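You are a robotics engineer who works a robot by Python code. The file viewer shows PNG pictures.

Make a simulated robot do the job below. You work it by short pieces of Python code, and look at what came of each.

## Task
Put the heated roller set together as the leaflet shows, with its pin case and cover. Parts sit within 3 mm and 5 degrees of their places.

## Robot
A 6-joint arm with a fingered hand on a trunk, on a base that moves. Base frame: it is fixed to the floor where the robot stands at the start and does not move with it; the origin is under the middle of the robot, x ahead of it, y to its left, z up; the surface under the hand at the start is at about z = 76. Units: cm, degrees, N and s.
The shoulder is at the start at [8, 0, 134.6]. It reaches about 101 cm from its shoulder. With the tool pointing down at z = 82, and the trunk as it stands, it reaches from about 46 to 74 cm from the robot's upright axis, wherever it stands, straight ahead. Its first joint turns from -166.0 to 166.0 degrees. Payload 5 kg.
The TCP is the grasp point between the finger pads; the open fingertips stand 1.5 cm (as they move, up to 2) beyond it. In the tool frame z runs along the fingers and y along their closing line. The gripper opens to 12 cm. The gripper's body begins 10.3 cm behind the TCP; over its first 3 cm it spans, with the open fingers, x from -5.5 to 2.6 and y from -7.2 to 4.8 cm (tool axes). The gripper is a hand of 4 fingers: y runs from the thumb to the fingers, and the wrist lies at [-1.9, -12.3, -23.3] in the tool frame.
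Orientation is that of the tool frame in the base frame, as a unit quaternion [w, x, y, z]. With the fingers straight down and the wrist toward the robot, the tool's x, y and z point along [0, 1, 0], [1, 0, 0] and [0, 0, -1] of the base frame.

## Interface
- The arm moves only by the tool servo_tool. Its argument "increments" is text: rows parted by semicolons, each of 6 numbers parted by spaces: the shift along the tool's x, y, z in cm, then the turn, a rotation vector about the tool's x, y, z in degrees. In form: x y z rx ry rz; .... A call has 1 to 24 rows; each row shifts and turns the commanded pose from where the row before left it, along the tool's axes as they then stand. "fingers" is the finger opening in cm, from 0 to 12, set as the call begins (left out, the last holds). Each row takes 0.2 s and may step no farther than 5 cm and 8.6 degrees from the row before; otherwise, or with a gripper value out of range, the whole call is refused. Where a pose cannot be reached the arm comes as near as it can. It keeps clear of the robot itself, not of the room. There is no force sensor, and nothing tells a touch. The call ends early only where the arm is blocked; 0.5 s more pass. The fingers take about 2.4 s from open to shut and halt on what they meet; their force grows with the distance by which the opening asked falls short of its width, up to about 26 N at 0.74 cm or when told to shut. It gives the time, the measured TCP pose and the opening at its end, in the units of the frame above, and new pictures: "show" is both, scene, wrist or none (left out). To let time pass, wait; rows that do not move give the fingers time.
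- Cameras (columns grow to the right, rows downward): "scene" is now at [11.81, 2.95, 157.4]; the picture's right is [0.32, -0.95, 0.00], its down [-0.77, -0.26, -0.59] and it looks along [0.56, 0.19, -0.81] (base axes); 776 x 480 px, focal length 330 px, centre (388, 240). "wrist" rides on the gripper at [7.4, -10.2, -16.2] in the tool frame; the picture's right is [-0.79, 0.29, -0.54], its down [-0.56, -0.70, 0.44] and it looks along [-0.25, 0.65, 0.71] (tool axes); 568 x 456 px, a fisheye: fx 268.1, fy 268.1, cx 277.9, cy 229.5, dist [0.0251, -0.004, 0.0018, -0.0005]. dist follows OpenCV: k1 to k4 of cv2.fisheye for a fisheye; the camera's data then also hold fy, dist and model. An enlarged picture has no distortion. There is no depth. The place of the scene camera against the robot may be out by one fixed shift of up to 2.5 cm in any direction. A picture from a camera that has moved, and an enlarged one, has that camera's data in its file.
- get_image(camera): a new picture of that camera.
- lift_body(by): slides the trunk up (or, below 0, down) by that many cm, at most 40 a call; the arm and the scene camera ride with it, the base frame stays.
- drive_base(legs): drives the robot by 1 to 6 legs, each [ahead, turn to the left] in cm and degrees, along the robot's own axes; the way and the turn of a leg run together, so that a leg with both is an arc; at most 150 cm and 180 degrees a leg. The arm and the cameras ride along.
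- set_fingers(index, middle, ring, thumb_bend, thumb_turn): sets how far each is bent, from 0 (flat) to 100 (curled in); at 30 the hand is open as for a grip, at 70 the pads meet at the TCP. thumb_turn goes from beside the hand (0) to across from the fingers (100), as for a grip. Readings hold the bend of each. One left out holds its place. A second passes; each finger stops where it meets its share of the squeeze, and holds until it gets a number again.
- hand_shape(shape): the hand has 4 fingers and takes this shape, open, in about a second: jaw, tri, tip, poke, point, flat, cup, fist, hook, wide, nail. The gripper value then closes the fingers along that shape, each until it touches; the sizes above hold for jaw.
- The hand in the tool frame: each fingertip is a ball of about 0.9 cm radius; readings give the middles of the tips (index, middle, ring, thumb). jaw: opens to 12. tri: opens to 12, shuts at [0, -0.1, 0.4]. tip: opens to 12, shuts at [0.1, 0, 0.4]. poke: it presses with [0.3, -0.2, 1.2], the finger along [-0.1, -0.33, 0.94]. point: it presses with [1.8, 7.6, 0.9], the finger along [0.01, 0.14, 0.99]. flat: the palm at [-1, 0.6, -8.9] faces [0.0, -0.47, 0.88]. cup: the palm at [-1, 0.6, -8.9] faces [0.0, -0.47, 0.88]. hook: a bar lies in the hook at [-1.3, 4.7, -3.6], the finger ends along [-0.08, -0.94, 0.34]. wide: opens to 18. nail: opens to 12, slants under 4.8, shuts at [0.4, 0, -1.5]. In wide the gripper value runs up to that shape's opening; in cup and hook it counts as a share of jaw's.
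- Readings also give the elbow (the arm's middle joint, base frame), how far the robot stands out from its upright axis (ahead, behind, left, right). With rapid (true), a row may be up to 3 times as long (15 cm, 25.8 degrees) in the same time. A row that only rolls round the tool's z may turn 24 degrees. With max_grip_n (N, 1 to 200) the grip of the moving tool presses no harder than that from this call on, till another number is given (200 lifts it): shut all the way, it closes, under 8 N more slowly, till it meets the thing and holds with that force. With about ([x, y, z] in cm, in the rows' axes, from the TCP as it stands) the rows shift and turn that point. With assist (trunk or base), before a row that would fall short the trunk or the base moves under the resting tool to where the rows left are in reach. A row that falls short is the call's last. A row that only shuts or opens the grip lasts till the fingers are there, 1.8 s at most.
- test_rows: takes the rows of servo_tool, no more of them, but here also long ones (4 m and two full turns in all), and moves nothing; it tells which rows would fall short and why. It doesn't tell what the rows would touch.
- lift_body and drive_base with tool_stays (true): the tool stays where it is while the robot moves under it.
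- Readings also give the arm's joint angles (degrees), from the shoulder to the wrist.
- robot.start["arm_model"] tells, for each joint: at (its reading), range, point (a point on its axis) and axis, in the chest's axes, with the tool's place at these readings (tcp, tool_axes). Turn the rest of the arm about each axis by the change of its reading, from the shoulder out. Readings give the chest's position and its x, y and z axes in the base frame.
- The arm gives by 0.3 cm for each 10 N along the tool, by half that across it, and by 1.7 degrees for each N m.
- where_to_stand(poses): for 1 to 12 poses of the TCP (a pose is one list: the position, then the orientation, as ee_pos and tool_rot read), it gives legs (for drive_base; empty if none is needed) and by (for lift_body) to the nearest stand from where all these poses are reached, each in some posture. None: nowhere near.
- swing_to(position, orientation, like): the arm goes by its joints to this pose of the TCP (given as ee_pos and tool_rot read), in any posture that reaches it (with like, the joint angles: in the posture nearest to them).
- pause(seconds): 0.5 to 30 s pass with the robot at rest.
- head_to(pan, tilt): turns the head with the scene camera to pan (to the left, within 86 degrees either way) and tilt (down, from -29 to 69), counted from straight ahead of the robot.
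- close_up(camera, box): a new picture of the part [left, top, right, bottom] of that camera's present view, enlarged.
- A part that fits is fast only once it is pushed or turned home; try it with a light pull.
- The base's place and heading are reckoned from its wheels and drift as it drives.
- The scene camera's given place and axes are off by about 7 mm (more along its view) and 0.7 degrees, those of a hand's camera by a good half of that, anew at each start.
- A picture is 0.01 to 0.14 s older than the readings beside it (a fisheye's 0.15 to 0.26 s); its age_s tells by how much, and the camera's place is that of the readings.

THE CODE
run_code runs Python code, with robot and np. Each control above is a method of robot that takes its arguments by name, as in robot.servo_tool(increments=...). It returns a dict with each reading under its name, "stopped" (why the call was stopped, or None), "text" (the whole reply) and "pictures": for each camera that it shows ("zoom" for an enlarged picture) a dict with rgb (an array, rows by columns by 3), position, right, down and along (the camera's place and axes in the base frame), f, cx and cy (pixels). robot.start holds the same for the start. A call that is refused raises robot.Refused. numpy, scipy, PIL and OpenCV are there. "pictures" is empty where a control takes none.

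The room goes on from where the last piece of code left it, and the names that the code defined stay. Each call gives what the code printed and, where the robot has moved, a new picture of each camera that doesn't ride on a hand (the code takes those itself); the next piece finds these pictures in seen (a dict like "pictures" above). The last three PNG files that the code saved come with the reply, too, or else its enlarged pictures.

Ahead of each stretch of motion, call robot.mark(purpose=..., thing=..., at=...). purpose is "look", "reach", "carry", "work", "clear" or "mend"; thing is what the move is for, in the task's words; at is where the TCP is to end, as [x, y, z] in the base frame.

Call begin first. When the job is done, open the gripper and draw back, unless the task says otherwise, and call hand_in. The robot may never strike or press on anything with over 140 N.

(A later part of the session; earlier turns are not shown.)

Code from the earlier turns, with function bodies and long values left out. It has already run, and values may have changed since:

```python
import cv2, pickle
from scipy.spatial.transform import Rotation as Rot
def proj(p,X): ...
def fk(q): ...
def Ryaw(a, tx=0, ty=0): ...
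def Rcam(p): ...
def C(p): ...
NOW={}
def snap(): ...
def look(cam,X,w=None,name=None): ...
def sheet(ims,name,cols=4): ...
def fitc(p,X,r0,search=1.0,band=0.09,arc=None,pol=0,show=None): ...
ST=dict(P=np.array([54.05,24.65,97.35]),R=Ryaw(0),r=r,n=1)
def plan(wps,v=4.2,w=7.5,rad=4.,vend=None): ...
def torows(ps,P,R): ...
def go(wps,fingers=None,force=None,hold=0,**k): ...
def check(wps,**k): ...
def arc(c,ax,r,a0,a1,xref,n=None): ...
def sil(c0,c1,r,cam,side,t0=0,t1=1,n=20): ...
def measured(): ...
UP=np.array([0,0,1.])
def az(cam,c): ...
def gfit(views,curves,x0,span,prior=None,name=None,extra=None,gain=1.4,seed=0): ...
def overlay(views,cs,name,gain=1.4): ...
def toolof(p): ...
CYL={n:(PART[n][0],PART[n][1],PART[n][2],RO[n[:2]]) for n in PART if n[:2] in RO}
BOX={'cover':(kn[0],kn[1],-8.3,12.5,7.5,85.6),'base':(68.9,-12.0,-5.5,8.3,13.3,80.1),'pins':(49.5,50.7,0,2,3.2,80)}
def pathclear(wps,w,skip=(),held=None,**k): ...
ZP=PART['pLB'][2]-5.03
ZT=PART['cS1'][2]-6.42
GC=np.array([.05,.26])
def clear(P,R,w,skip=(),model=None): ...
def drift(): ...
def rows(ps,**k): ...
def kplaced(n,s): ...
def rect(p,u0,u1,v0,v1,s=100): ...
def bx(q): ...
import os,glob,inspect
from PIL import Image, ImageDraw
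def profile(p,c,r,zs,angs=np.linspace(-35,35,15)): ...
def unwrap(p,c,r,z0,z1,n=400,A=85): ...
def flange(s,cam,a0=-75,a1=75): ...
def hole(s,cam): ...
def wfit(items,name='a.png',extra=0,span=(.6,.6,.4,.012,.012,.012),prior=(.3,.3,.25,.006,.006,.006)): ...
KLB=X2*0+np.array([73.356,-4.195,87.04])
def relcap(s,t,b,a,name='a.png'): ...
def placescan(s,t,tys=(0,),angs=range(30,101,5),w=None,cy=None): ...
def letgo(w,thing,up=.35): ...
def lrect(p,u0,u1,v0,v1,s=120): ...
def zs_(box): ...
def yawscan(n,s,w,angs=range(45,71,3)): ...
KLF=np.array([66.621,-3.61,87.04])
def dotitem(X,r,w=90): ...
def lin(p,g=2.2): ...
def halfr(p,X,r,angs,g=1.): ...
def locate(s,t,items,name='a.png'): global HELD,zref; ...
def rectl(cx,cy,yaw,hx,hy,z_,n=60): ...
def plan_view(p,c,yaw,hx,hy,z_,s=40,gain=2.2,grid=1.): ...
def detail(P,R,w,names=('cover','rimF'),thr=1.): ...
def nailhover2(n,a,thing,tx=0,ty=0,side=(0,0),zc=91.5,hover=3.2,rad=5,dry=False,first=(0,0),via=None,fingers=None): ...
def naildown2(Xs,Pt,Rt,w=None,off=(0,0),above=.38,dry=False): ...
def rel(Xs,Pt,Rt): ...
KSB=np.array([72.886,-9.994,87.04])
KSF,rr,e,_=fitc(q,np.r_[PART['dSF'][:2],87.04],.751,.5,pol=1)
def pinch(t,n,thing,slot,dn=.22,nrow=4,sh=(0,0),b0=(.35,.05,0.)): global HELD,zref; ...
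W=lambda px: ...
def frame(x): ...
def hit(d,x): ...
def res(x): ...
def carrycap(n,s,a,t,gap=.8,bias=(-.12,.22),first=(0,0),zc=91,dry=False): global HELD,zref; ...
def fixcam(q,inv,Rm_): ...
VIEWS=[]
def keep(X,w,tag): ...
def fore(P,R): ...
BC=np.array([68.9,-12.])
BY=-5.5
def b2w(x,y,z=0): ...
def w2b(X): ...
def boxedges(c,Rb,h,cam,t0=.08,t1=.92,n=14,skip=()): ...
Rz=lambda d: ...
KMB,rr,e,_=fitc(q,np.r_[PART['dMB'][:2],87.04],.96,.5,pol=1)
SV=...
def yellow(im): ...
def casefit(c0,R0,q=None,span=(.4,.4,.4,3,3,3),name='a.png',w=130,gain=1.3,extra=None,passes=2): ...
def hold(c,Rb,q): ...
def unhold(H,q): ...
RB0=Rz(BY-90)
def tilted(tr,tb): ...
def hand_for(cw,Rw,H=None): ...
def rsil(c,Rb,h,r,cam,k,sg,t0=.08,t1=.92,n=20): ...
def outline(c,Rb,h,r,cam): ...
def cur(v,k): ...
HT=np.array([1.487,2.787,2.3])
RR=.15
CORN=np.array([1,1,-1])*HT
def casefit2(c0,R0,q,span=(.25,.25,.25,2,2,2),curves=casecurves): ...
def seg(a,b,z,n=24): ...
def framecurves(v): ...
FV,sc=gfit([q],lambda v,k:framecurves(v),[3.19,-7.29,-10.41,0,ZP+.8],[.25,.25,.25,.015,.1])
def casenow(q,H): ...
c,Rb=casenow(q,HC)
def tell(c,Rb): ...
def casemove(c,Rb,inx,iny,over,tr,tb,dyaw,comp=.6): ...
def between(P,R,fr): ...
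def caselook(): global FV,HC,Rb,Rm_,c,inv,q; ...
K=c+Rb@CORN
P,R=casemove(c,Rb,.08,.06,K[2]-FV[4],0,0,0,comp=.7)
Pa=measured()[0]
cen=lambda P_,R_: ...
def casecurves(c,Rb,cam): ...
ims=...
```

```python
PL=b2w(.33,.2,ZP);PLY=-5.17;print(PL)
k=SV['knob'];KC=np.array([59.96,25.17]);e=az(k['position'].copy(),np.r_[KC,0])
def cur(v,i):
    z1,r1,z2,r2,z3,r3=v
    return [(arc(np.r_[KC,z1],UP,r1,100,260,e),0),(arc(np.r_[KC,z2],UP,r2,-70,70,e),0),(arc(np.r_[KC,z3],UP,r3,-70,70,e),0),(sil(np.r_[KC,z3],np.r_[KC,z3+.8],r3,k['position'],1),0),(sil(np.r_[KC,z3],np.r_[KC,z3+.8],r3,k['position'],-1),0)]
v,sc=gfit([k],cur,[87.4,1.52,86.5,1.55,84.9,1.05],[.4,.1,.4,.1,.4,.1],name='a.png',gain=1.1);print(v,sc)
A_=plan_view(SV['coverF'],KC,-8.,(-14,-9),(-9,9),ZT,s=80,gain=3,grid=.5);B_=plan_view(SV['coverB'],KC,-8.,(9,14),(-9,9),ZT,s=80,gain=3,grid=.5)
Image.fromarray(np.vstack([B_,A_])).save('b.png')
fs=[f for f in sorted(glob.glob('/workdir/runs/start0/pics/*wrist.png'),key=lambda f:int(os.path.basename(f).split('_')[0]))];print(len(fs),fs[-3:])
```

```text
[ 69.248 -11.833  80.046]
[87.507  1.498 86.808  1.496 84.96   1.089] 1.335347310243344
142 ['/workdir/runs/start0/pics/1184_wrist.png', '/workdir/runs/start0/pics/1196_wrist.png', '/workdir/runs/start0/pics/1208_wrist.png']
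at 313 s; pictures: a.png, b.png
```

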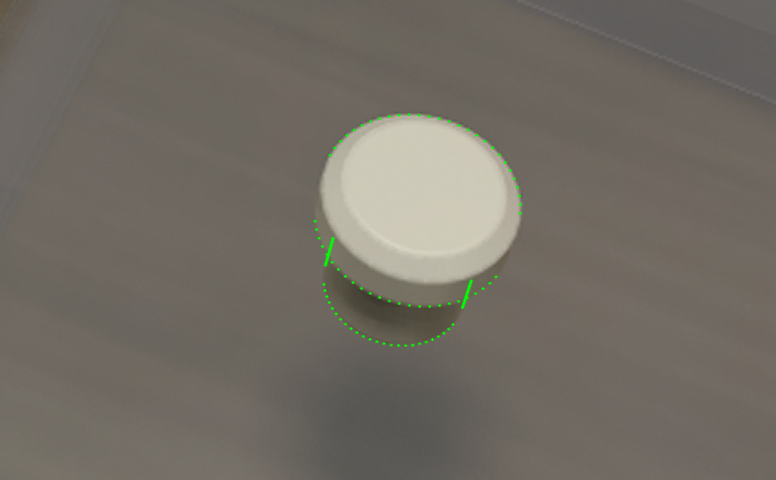

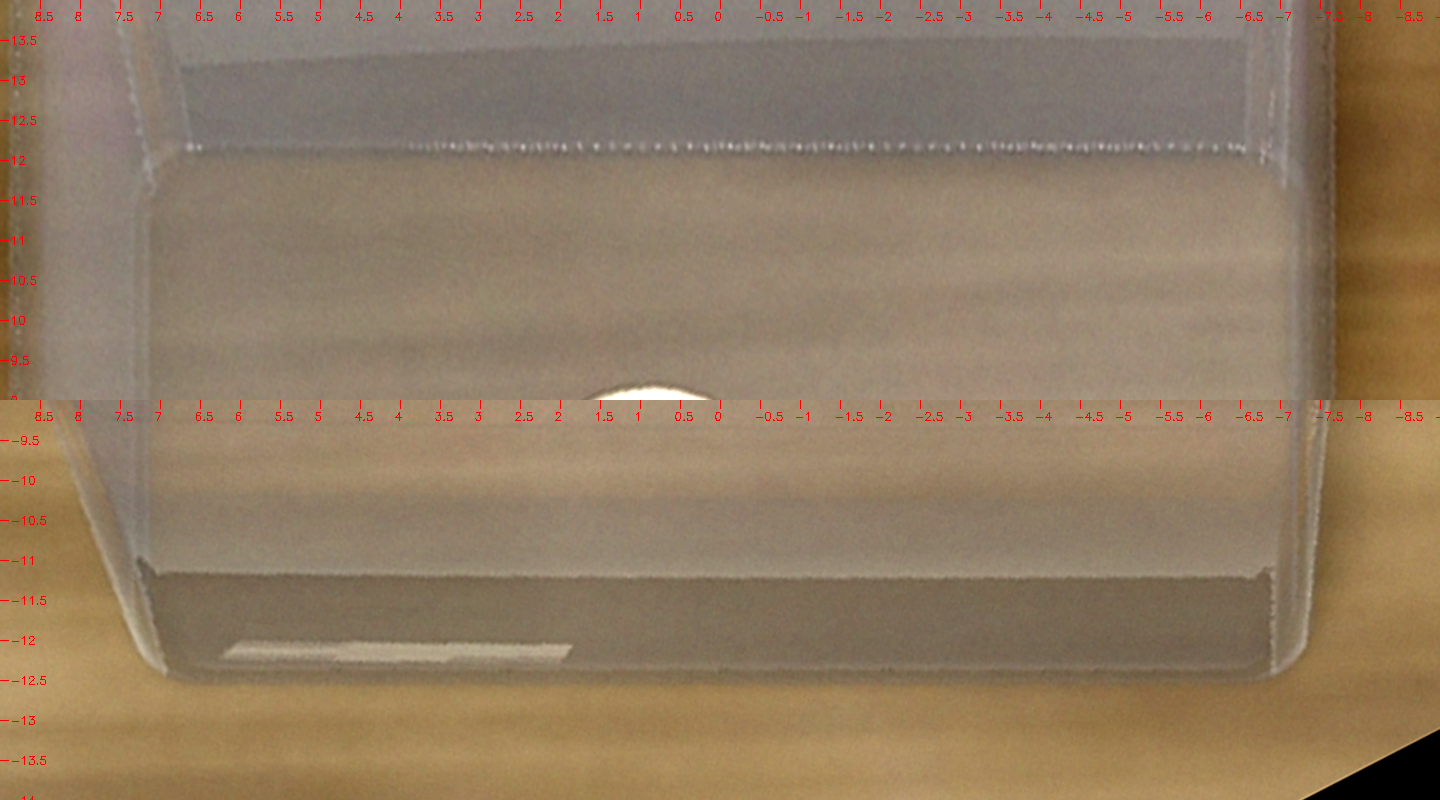

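```python
KC=np.array([59.92,25.16]);CYL['knob']=(*KC,87.75,1.5);BOX['cover']=(*KC,-8.,12.45,7.33,84.96)
Rk=Ryaw(-35);Pk=np.r_[KC,86.1]-Rk@np.r_[GC,.95];P0=ST['P'].copy()
Rm2=Rot.from_matrix([ST['R'],Rk]).mean([.93,.07]).as_matrix()
wp=[(P0+[0,-.2,4.5],ST['R']),(P0+[-.3,0,9.5],ST['R']),(np.r_[P0[:2]+[-2,8],94],Rm2),(np.r_[Pk[:2],93.5],Rk),(Pk+[0,0,3.4],Rk)]
check(wp,rad=4);pathclear(wp,3.8,('base',),rad=4);print(clear(Pk,Rk,4.4,('knob',)));ps=plan(wp,rad=4);print(len(ps),robot.test_rows(increments=torows(ps[:24],ST['P'],ST['R']))['text'])
```

```text
rows 25 ik err 0.00 leaflet 8.3 maxstep 10 [ 10.   8.   0. 112.  25. -91. -38.]
path clear [('0.3', 'pins')] min 0.3
(np.float64(0.6900000000000034), 'cover')
25 every row is in reach
fingertips at the last pose, as now bent (base frame): [[61.4, 27.5, 90.9], [62.7, 25.6, 90.9], [61.0, 21.8, 98.1], [57.3, 23.3, 91.1]]
at 313 s; pictures: scene
```

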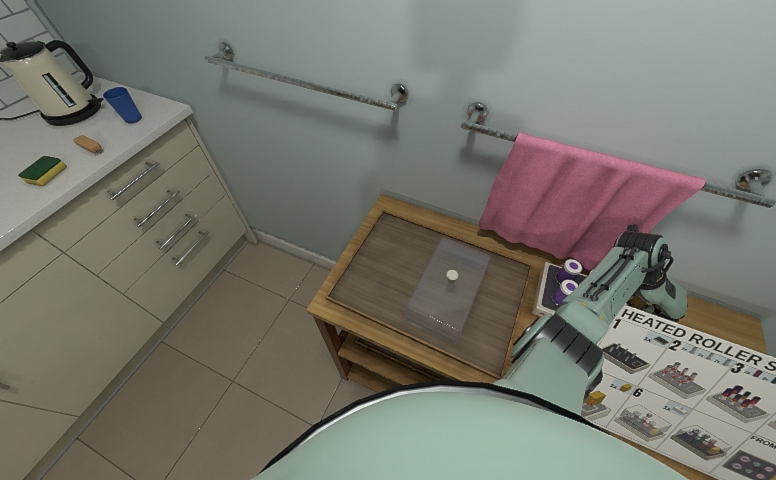

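```python
wp[0]=(P0+[0,0,4.5],ST['R']);print(len(plan(wp,rad=4,v=4.5,w=8.1)))
robot.mark(purpose='reach',thing='cover (by its knob)',at=list(Pk))
go(wp,rad=4,v=4.5,w=8.1);snap()
Image.fromarray(NOW['wrist']['rgb']).resize((1136,912),Image.LANCZOS).save('c.png')
z=look('scene',np.array([69,-12,84]),w=120);Image.fromarray(z['rgb']).save('b.png')
def knobcurves(c,a,cam,stem=True):
    e=az(cam.copy(),c);o=[(arc(c,a,1.5,100,260,e),0),(arc(c+a*.25,a,1.25,0,355,e),0),(arc(c-a*.7,a,1.5,-70,70,e),0)]
    if stem:o.append((arc(c-a*2.55,a,1.09,-70,70,e),0))
    return o
zk=look('wrist',np.r_[KC,86.5],w=90);qk=C(zk)
v,sc=gfit([qk],lambda v,k:knobcurves(v,UP,qk['position']),np.r_[KC,87.5],[.6,.6,.6],name='a.png',gain=1.2);Pt,Rt=toolof(zk);print(v,sc,Rt.T@(v-Pt))
for nm,X_,r_ in(('LB',KLB,1.143),('LF',KLF,1.143),('SB',KSB,.751),('SF',KSF,.751),('MB',KMB,.96)):
    q=C(look('scene',X_,w=40));print(nm,fitc(q,X_,r_,.6,pol=1)[0]-X_)
```

```text
23
t 318.3 at [59.81 24.81 90.27] err [ 0.074 -0.16  -0.18 ] [ 0.358 -0.057 -0.026] w 3.69 chest z 140.1 
[59.931 25.272 87.467] 1.4207114052291547 [0.301 0.336 2.898]
LB [-0.02   0.011  0.   ]
LF [-0.016  0.003  0.   ]
SB [-0.032  0.011  0.   ]
SF [-0.018  0.015  0.   ]
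MB [-0.024  0.011  0.   ]
at 318 s; pictures: scene, c.png, b.png, a.png
```

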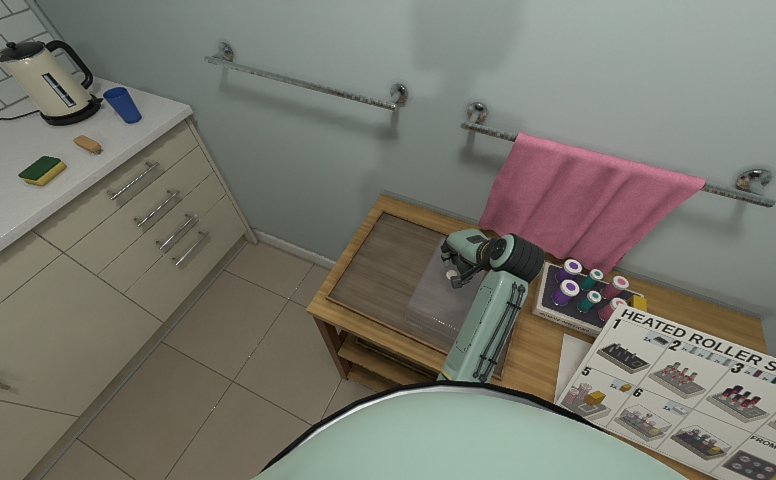

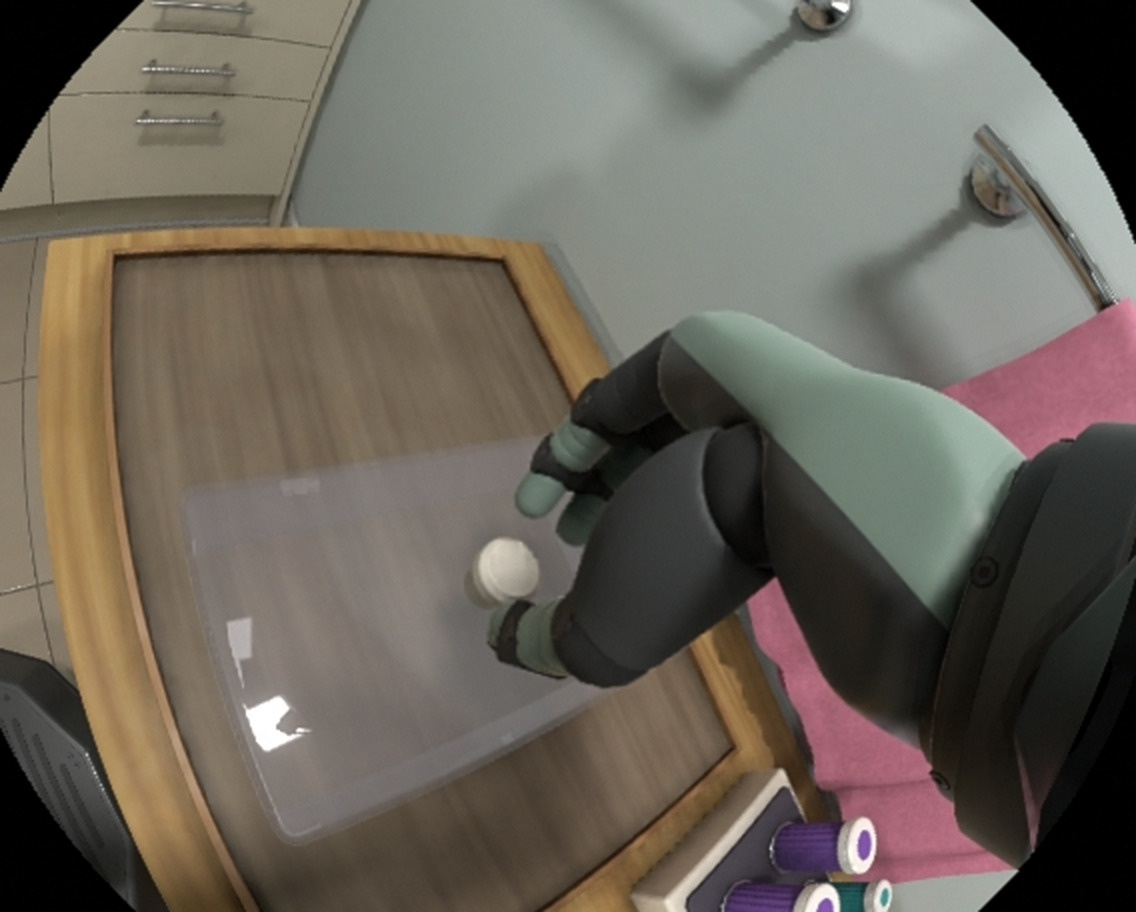

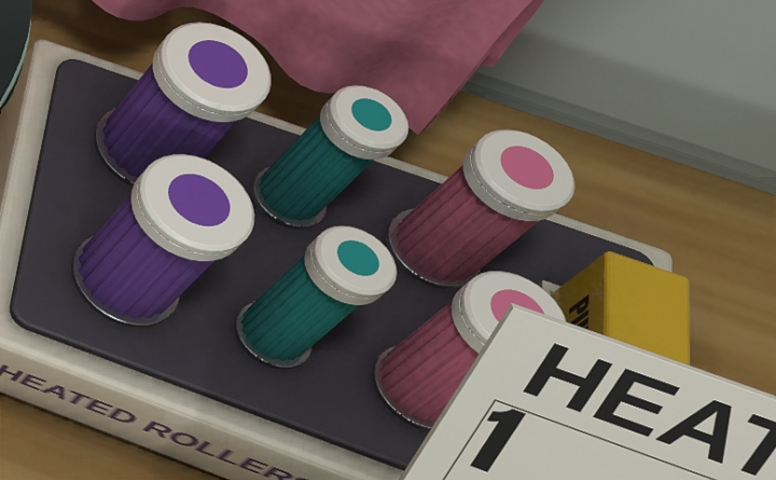

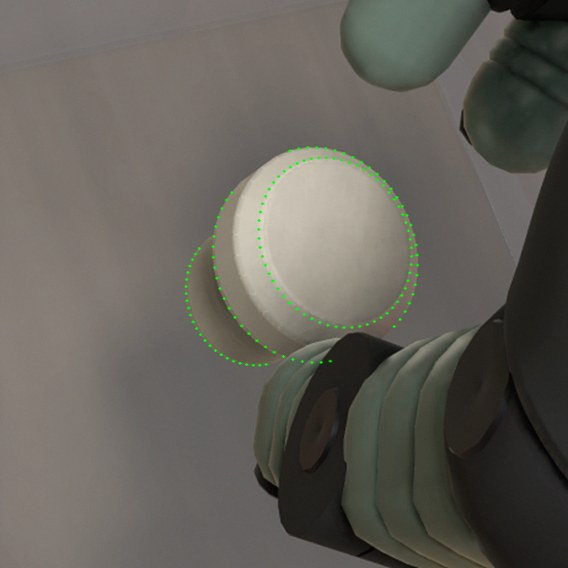

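```python
q=C(look('scene',b2w(.4,-9,83),w=50));cs=b2w(.41,-9.09,ZP+2.3)
overlay([q],lambda k:[S for S,_ in outline(cs,Rz(.3)@RB0,HT,RR,q['position'])],'b.png',1.2)
d=v+[0,0,-1.4]-(Pt+Rt@np.r_[GC,.95]);d[:2]-=drift();d[2]-=.08;print(d);P0=ST['P'].copy()
go([(P0+d*[1,1,.35],ST['R']),(P0+d,ST['R'])],fingers=4.3,v=1.1,rad=1);snap()
zk=look('wrist',np.r_[KC,86.5],w=110);qk=C(zk)
v,sc=gfit([qk],lambda v,k:knobcurves(v,UP,qk['position']),np.r_[KC,87.5],[.6,.6,.6],name='a.png',gain=1.2);Pt,Rt=toolof(zk);print(v,sc,Rt.T@(v-Pt),ST['r']['fingertips'])
Image.fromarray(NOW['wrist']['rgb']).resize((1136,912),Image.LANCZOS).save('c.png')
```

```text
[-0.032  0.21  -3.426]
t 319.6 at [59.69 25.16 87.17] err [-0.014 -0.02   0.146] [ 0.561 -0.163 -0.026] w 4.18 chest z 140.08 
[60.042 25.367 87.302] 1.503676326748098 [ 0.075  0.213 -0.222] [[1.07, 3.11, 0.57], [-1.19, 3.18, 0.42], [-3.34, -0.83, -6.61], [0.0, -3.2, 0.31]]
at 320 s; pictures: scene, b.png, a.png, c.png
```

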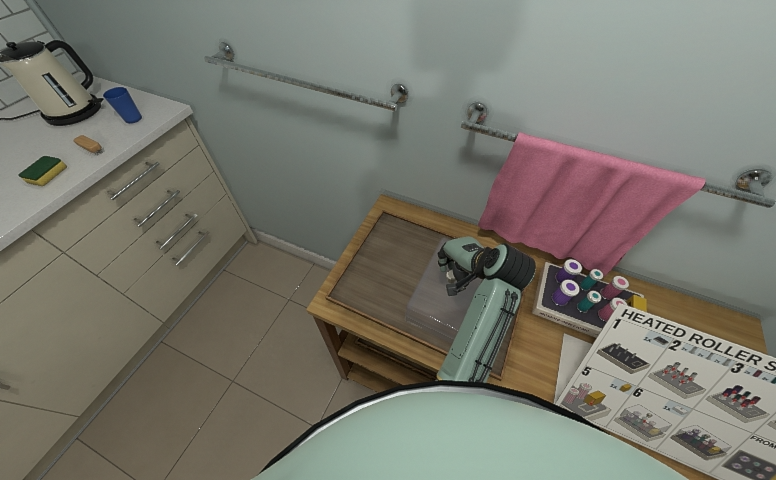

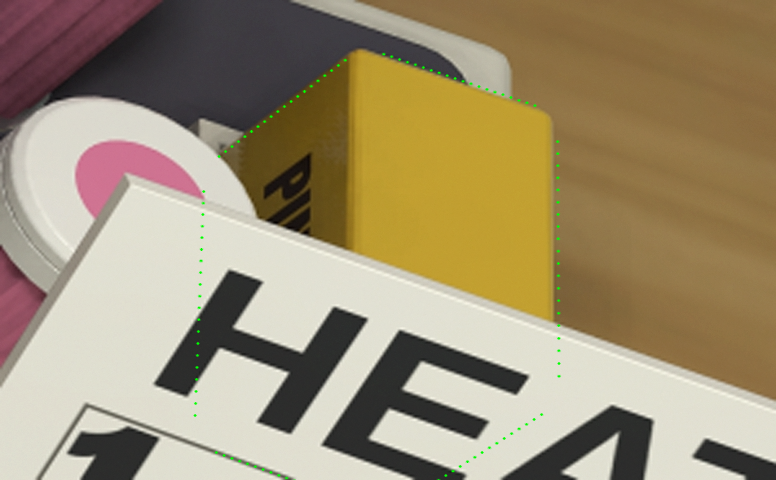

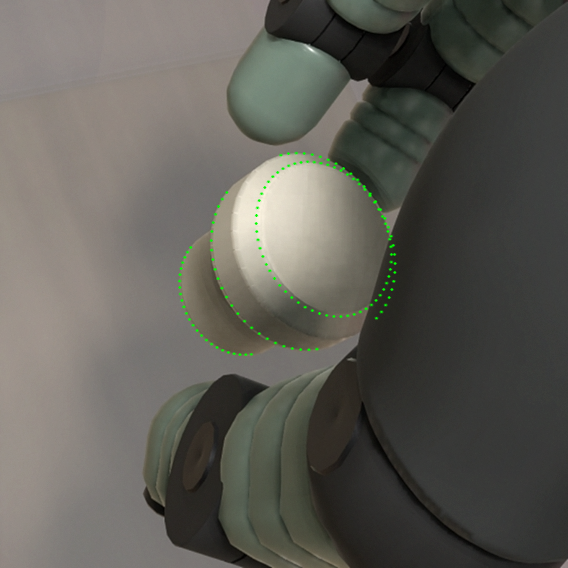

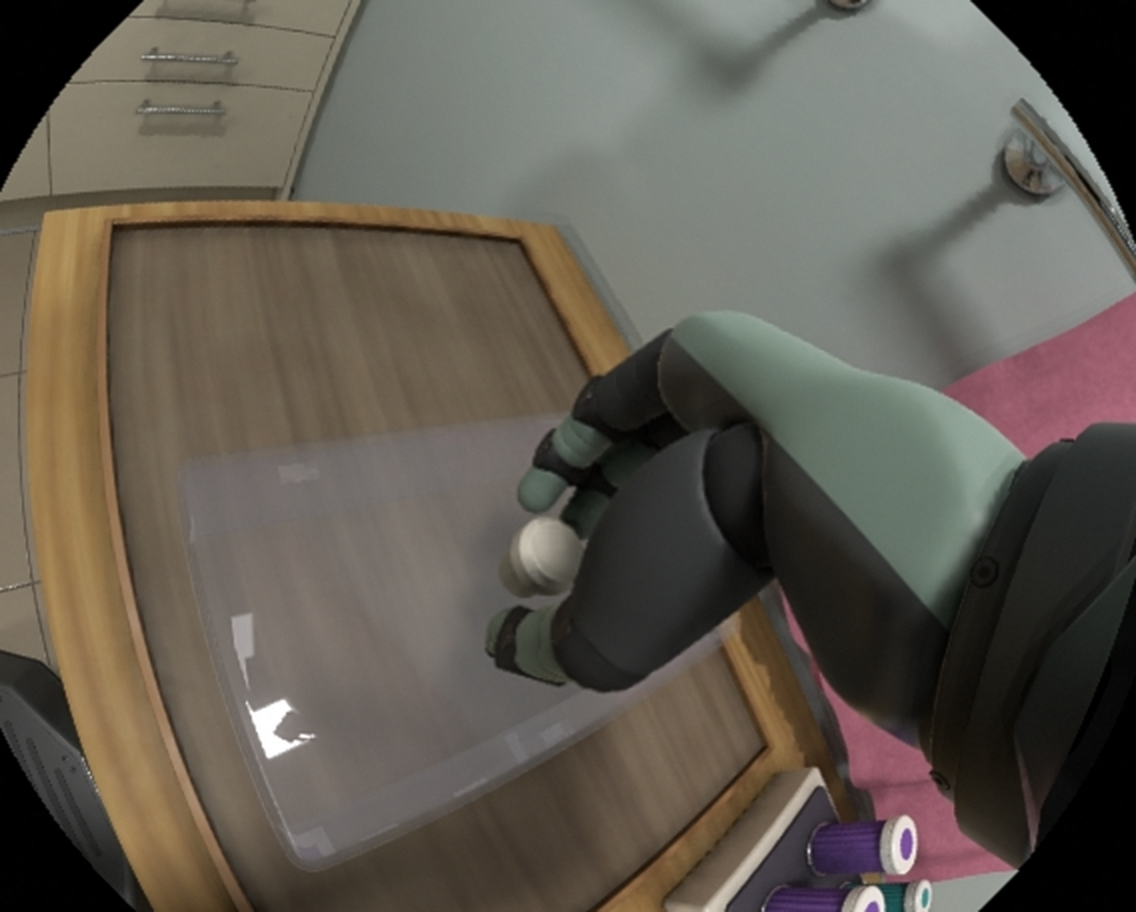

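```python
rows([(ST['P']-[0,0,.18],ST['R'])]*4,fingers=0,max_grip_n=12);snap();print(ST['r']['fingertips'])
CH=np.array([12.45,7.33]);CHT=8.54
def coverlines(c,Rc,hs=(0,CHT),inset=0,n=50):
    o=[]
    for h in hs:
        for S in rectl(0,0,0,CH[0]-inset,CH[1]-inset,h,n):o.append(c+S@Rc.T)
    return o
cc0=np.r_[KC,ZT];Rc0=Rz(-8.)
zs3=[C(look('wrist',cc0+Rc0@np.array(X_),w=150)) for X_ in([-10.5,5.5,4],[-10.5,-5.5,5],[0,7.3,4],[0,-7.3,4])]
def boost(p,g=3.):
    q=dict(p);im=p['rgb'].astype(float);m=np.median(im.reshape(-1,3),0);q['rgb']=np.clip((im-m)*g+125,0,255).astype(np.uint8);return q
overlay([boost(p) for p in zs3],lambda k:coverlines(cc0,Rc0,n=25),'a.png',1.)
sheet([boost(p)['rgb'] for p in zs3],'b.png',2)
```

```text
t 320.9 at [59.68 25.2  87.2 ] err [-0.024  0.02   0.356] [ 0.256 -0.004 -0.128] w 1.64 chest z 140.07 
tips [1.22, 1.59, 0.48] [-0.03, -2.37, 0.41]
[[1.22, 1.59, 0.48], [-1.17, 1.38, 0.48], [-3.34, -0.83, -6.61], [-0.03, -2.37, 0.41]]
at 321 s; pictures: scene, a.png, b.png
```

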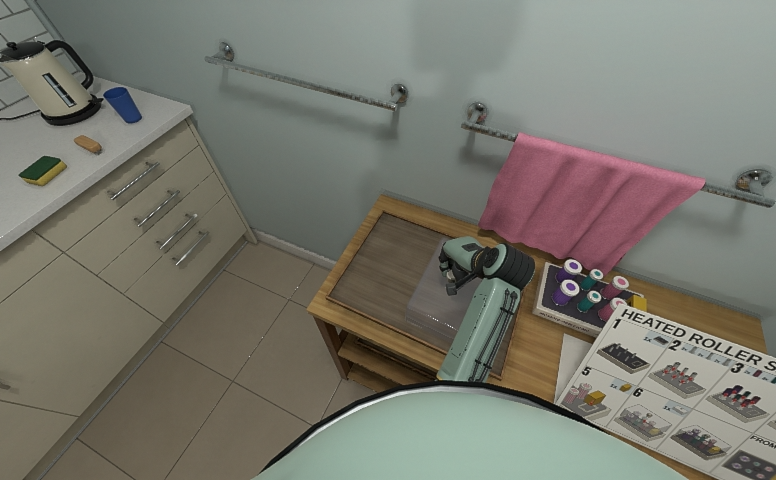

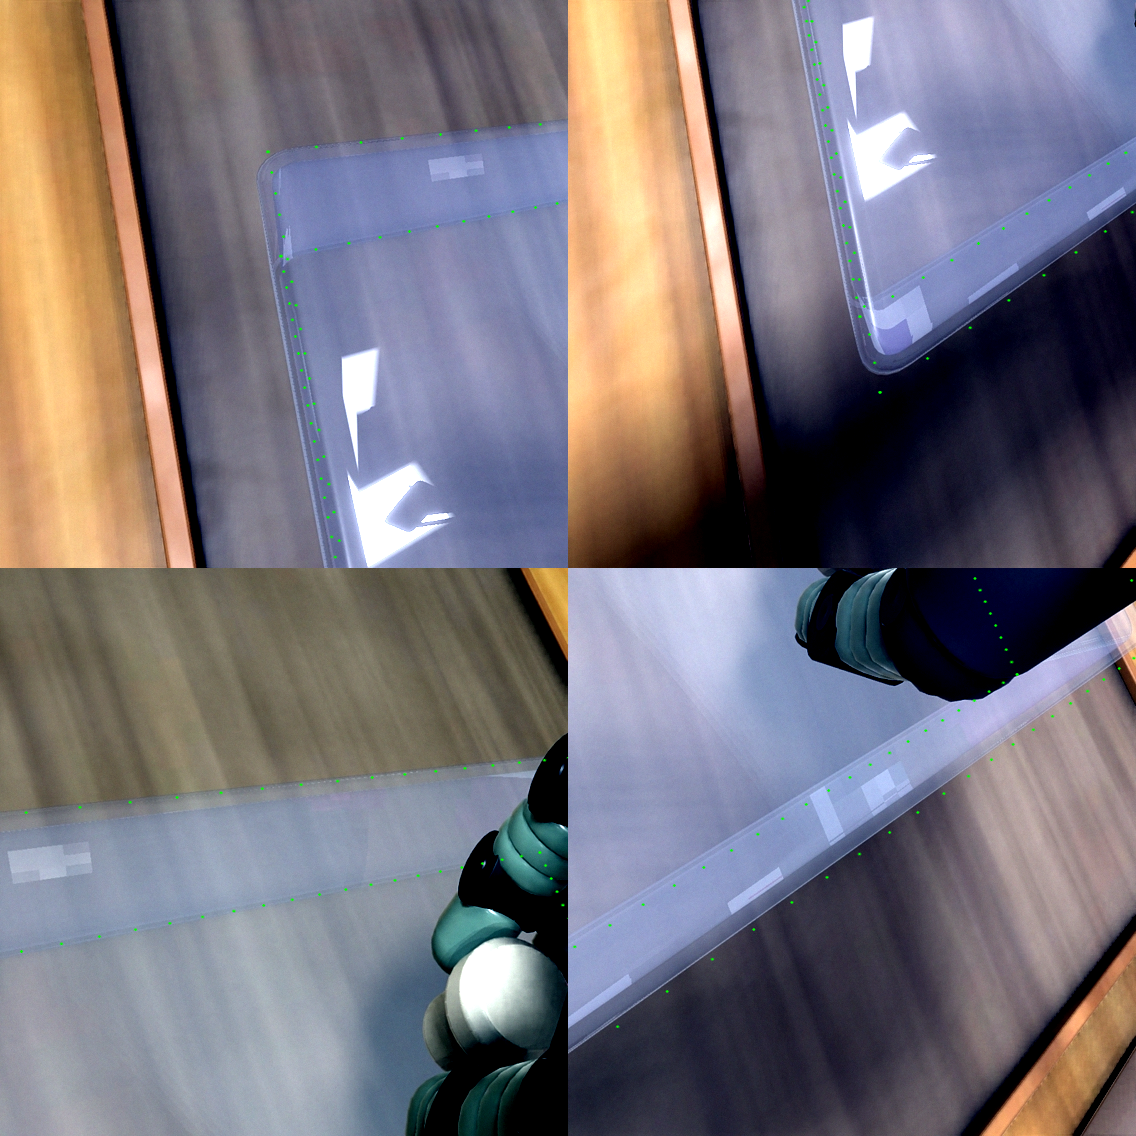

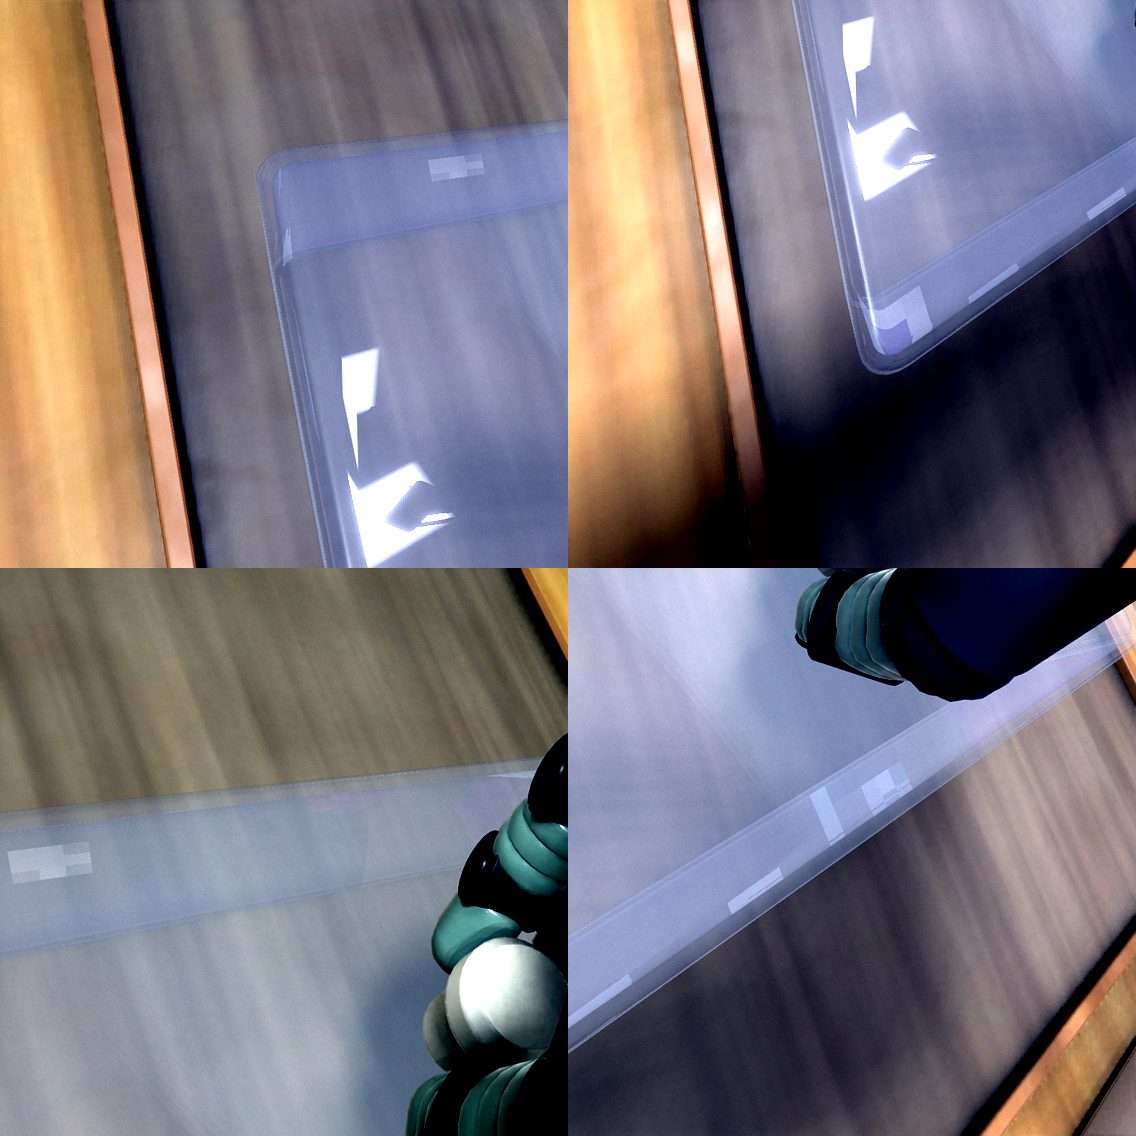

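```python
def strip(p,A,B,side,half=.8,n=500,m=161,gain=4.):
    """picture along the line A-B, across it in the direction side"""
    W=np.linspace(A,B,n)[None]+np.linspace(half,-half,m)[:,None,None]*side
    uv=proj(p,W.reshape(-1,3)).reshape(m,n,2).astype(np.float32);im=cv2.remap(p['rgb'],uv[...,0],uv[...,1],cv2.INTER_LINEAR).astype(np.float32)
    im=cv2.GaussianBlur(im,(0,0),8,sigmaY=.5);im=np.clip((im-im.mean(0,keepdims=True))*gain+125,0,255).astype(np.uint8)
    for t in np.arange(-half,half+.01,.2):
        y=int(round((half-t)/(2*half)*(m-1)));cv2.line(im,(0,y),(8,y),(255,0,0),1);cv2.line(im,(n-8,y),(n,y),(255,0,0),1);cv2.putText(im,'%.1f'%t,(10,y+3),0,.3,(255,0,0),1)
    return im
def coverstrips(c,Rc,name,fix=None,rng=((-11.3,3),(-11.3,0),(-6,6))):
    L=lambda *x:c+Rc@np.array(x,float);F=(lambda z:C(z)) if fix is None else fix
    pl=F(look('wrist',L(-5,7.2,3),w=200));pr=F(look('wrist',L(-6,-7.2,3),w=220));pe=F(look('wrist',L(-12.3,0,3),w=220))
    (a0,a1),(b0,b1),(e0,e1)=rng
    S=[strip(pl,L(a0,7.06,0),L(a1,7.06,0),Rc[:,1]),strip(pl,L(a0,7.33,CHT-.3),L(a1,7.33,CHT-.3),Rc[:,1]),
       strip(pr,L(b0,-7.06,0),L(b1,-7.06,0),-Rc[:,1]),strip(pr,L(b0,-7.33,CHT-.3),L(b1,-7.33,CHT-.3),-Rc[:,1]),
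       strip(pe,L(-12.18,e0,0),L(-12.18,e1,0),-Rc[:,0]),strip(pe,L(-12.45,e0,CHT-.5),L(-12.45,e1,CHT-.5),-Rc[:,0])]
    im=np.vstack([np.hstack([np.pad(s_,((3,3),(3,3),(0,0))) for s_ in S[i:i+2]]) for i in(0,2,4)]);Image.fromarray(im).resize((im.shape[1]*3//2,im.shape[0]*2),Image.BICUBIC).save(name);return pl,pr,pe
_=coverstrips(cc0,Rc0,'a.png');print(Rc0.T@(_[0]['position']-cc0))
zz_=C(look('scene',np.array([50,29,80]),w=100));Image.fromarray(plan_view(zz_,KC,-8.,(-14,-2),(-3,9),ZT,s=80,gain=3,grid=.5)).save('b.png')
```

```text
[-12.823  -1.999  27.059]
at 321 s; pictures: a.png, b.png
```

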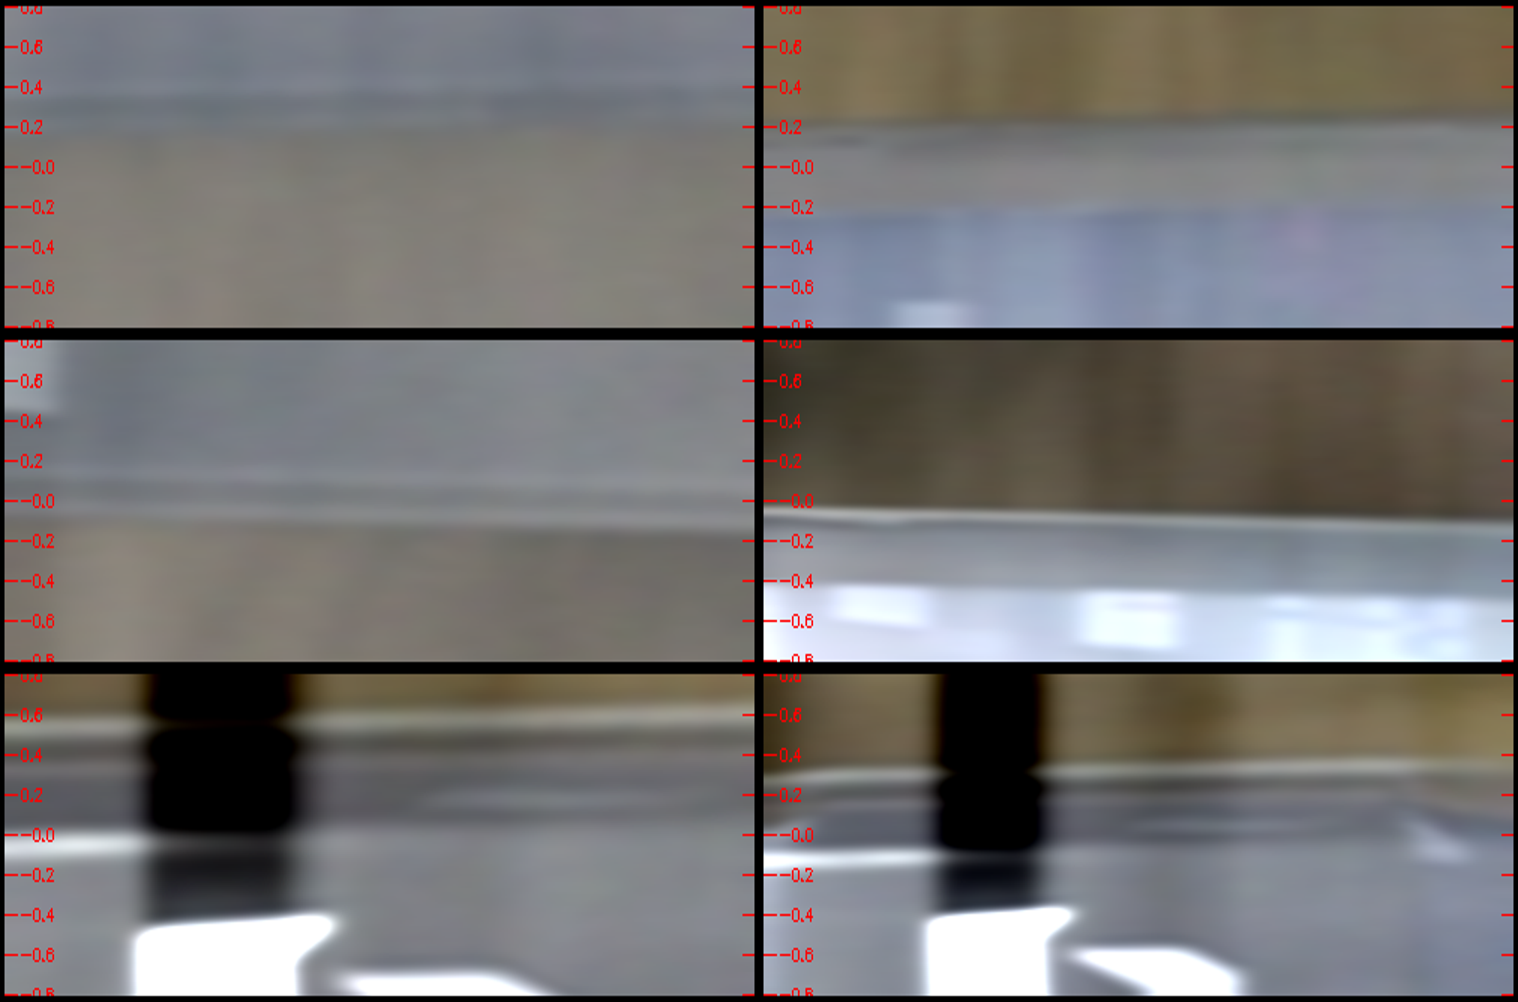

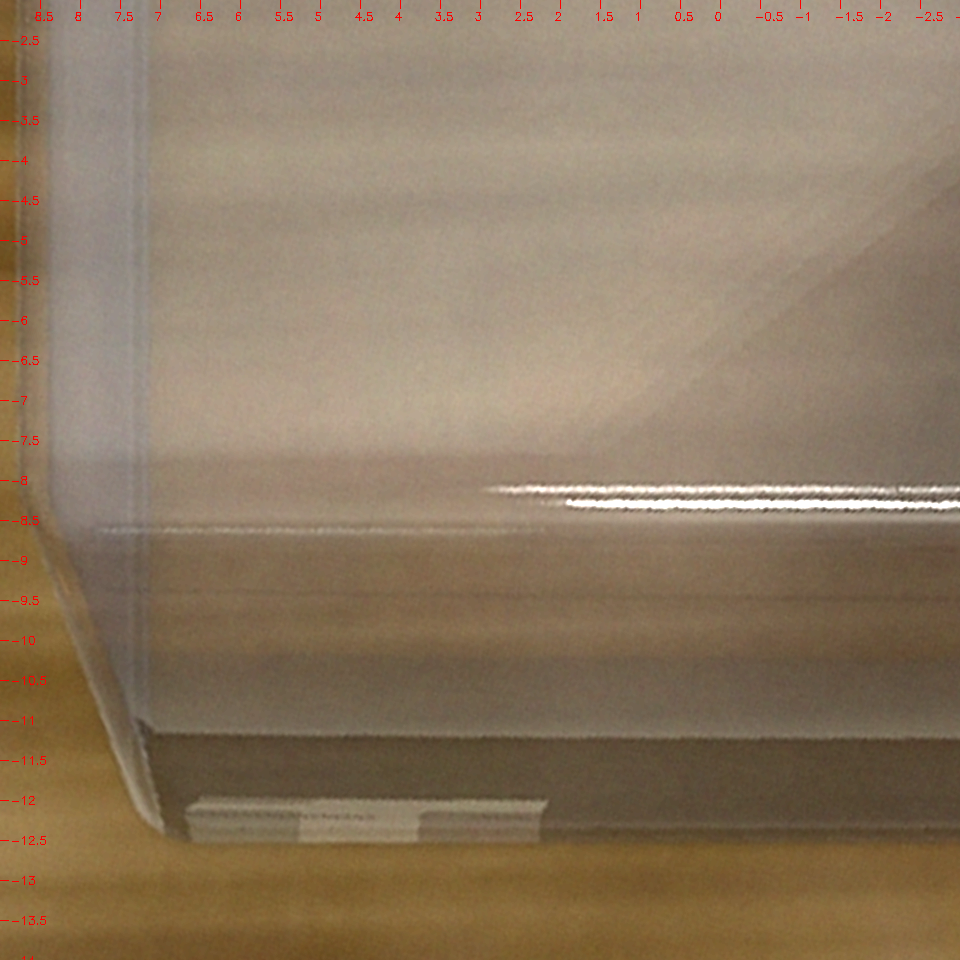

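```python
def coverstrips(c,Rc,name,fix=None,rng=((-11.3,3),(-11.3,0),(-6,6)),gain=4.):
    L=lambda *x:c+Rc@np.array(x,float);F=(lambda z:C(z)) if fix is None else fix
    pl=F(look('wrist',L(-5,7.2,3),w=200));pr=F(look('wrist',L(-6,-7.2,3),w=220));pe=F(look('wrist',L(-12.3,0,3),w=220))
    (a0,a1),(b0,b1),(e0,e1)=rng;g=dict(gain=gain)
    S=[strip(pl,L(a0,7.1,0),L(a1,7.1,0),Rc[:,1],**g),strip(pl,L(a0,7.42,CHT-.3),L(a1,7.42,CHT-.3),Rc[:,1],**g),
       strip(pr,L(b0,-7.1,0),L(b1,-7.1,0),-Rc[:,1],**g),strip(pr,L(b0,-7.42,CHT-.3),L(b1,-7.42,CHT-.3),-Rc[:,1],**g),
       strip(pe,L(-12.45,e0,0),L(-12.45,e1,0),-Rc[:,0],**g),strip(pe,L(-12.45,e0,CHT-.5),L(-12.45,e1,CHT-.5),-Rc[:,0],**g)]
    im=np.vstack([np.hstack([np.pad(s_,((3,3),(3,3),(0,0))) for s_ in S[i:i+2]]) for i in(0,2,4)]);Image.fromarray(im).resize((im.shape[1]*3//2,im.shape[0]*2),Image.BICUBIC).save(name);return pl,pr,pe
Rc1=Rz(-8+.25);cc1=cc0+Rc0@np.array([-.34,.185,0]);p_=C(NOW['wrist']);HV=(Rcam(p_).T@(cc1-p_['position']),Rcam(p_).T@Rc1)
coverstrips(cc1,Rc1,'c.png')
Pseat=b2w(.33,.2,ZP-.4+87.2-ZT)
robot.mark(purpose='carry',thing='cover',at=list(Pseat))
P0=ST['P'].copy();rows([(P0+[0,0,h],ST['R']) for h in(.5,1.3,2.3,3.)]);snap()
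cv1,Rv1=unhold(HV,C(NOW['wrist']));print(cv1);coverstrips(cv1,Rv1,'a.png')
zs_1=look('scene',np.array([57,28,84]),w=170);q=C(zs_1)
sheet([boost(q,2.2)['rgb']],'b.png',1)
```

```text
t 322.2 at [59.44 25.33 89.8 ] err [-0.264  0.15  -0.044] [ 0.46  -0.11  -0.181] w 1.15 chest z 140.07 
tips [1.22, 1.59, 0.48] [0.04, -1.94, 0.36]
[59.645 25.523 79.198]
at 322 s; pictures: scene, c.png, a.png, b.png
```

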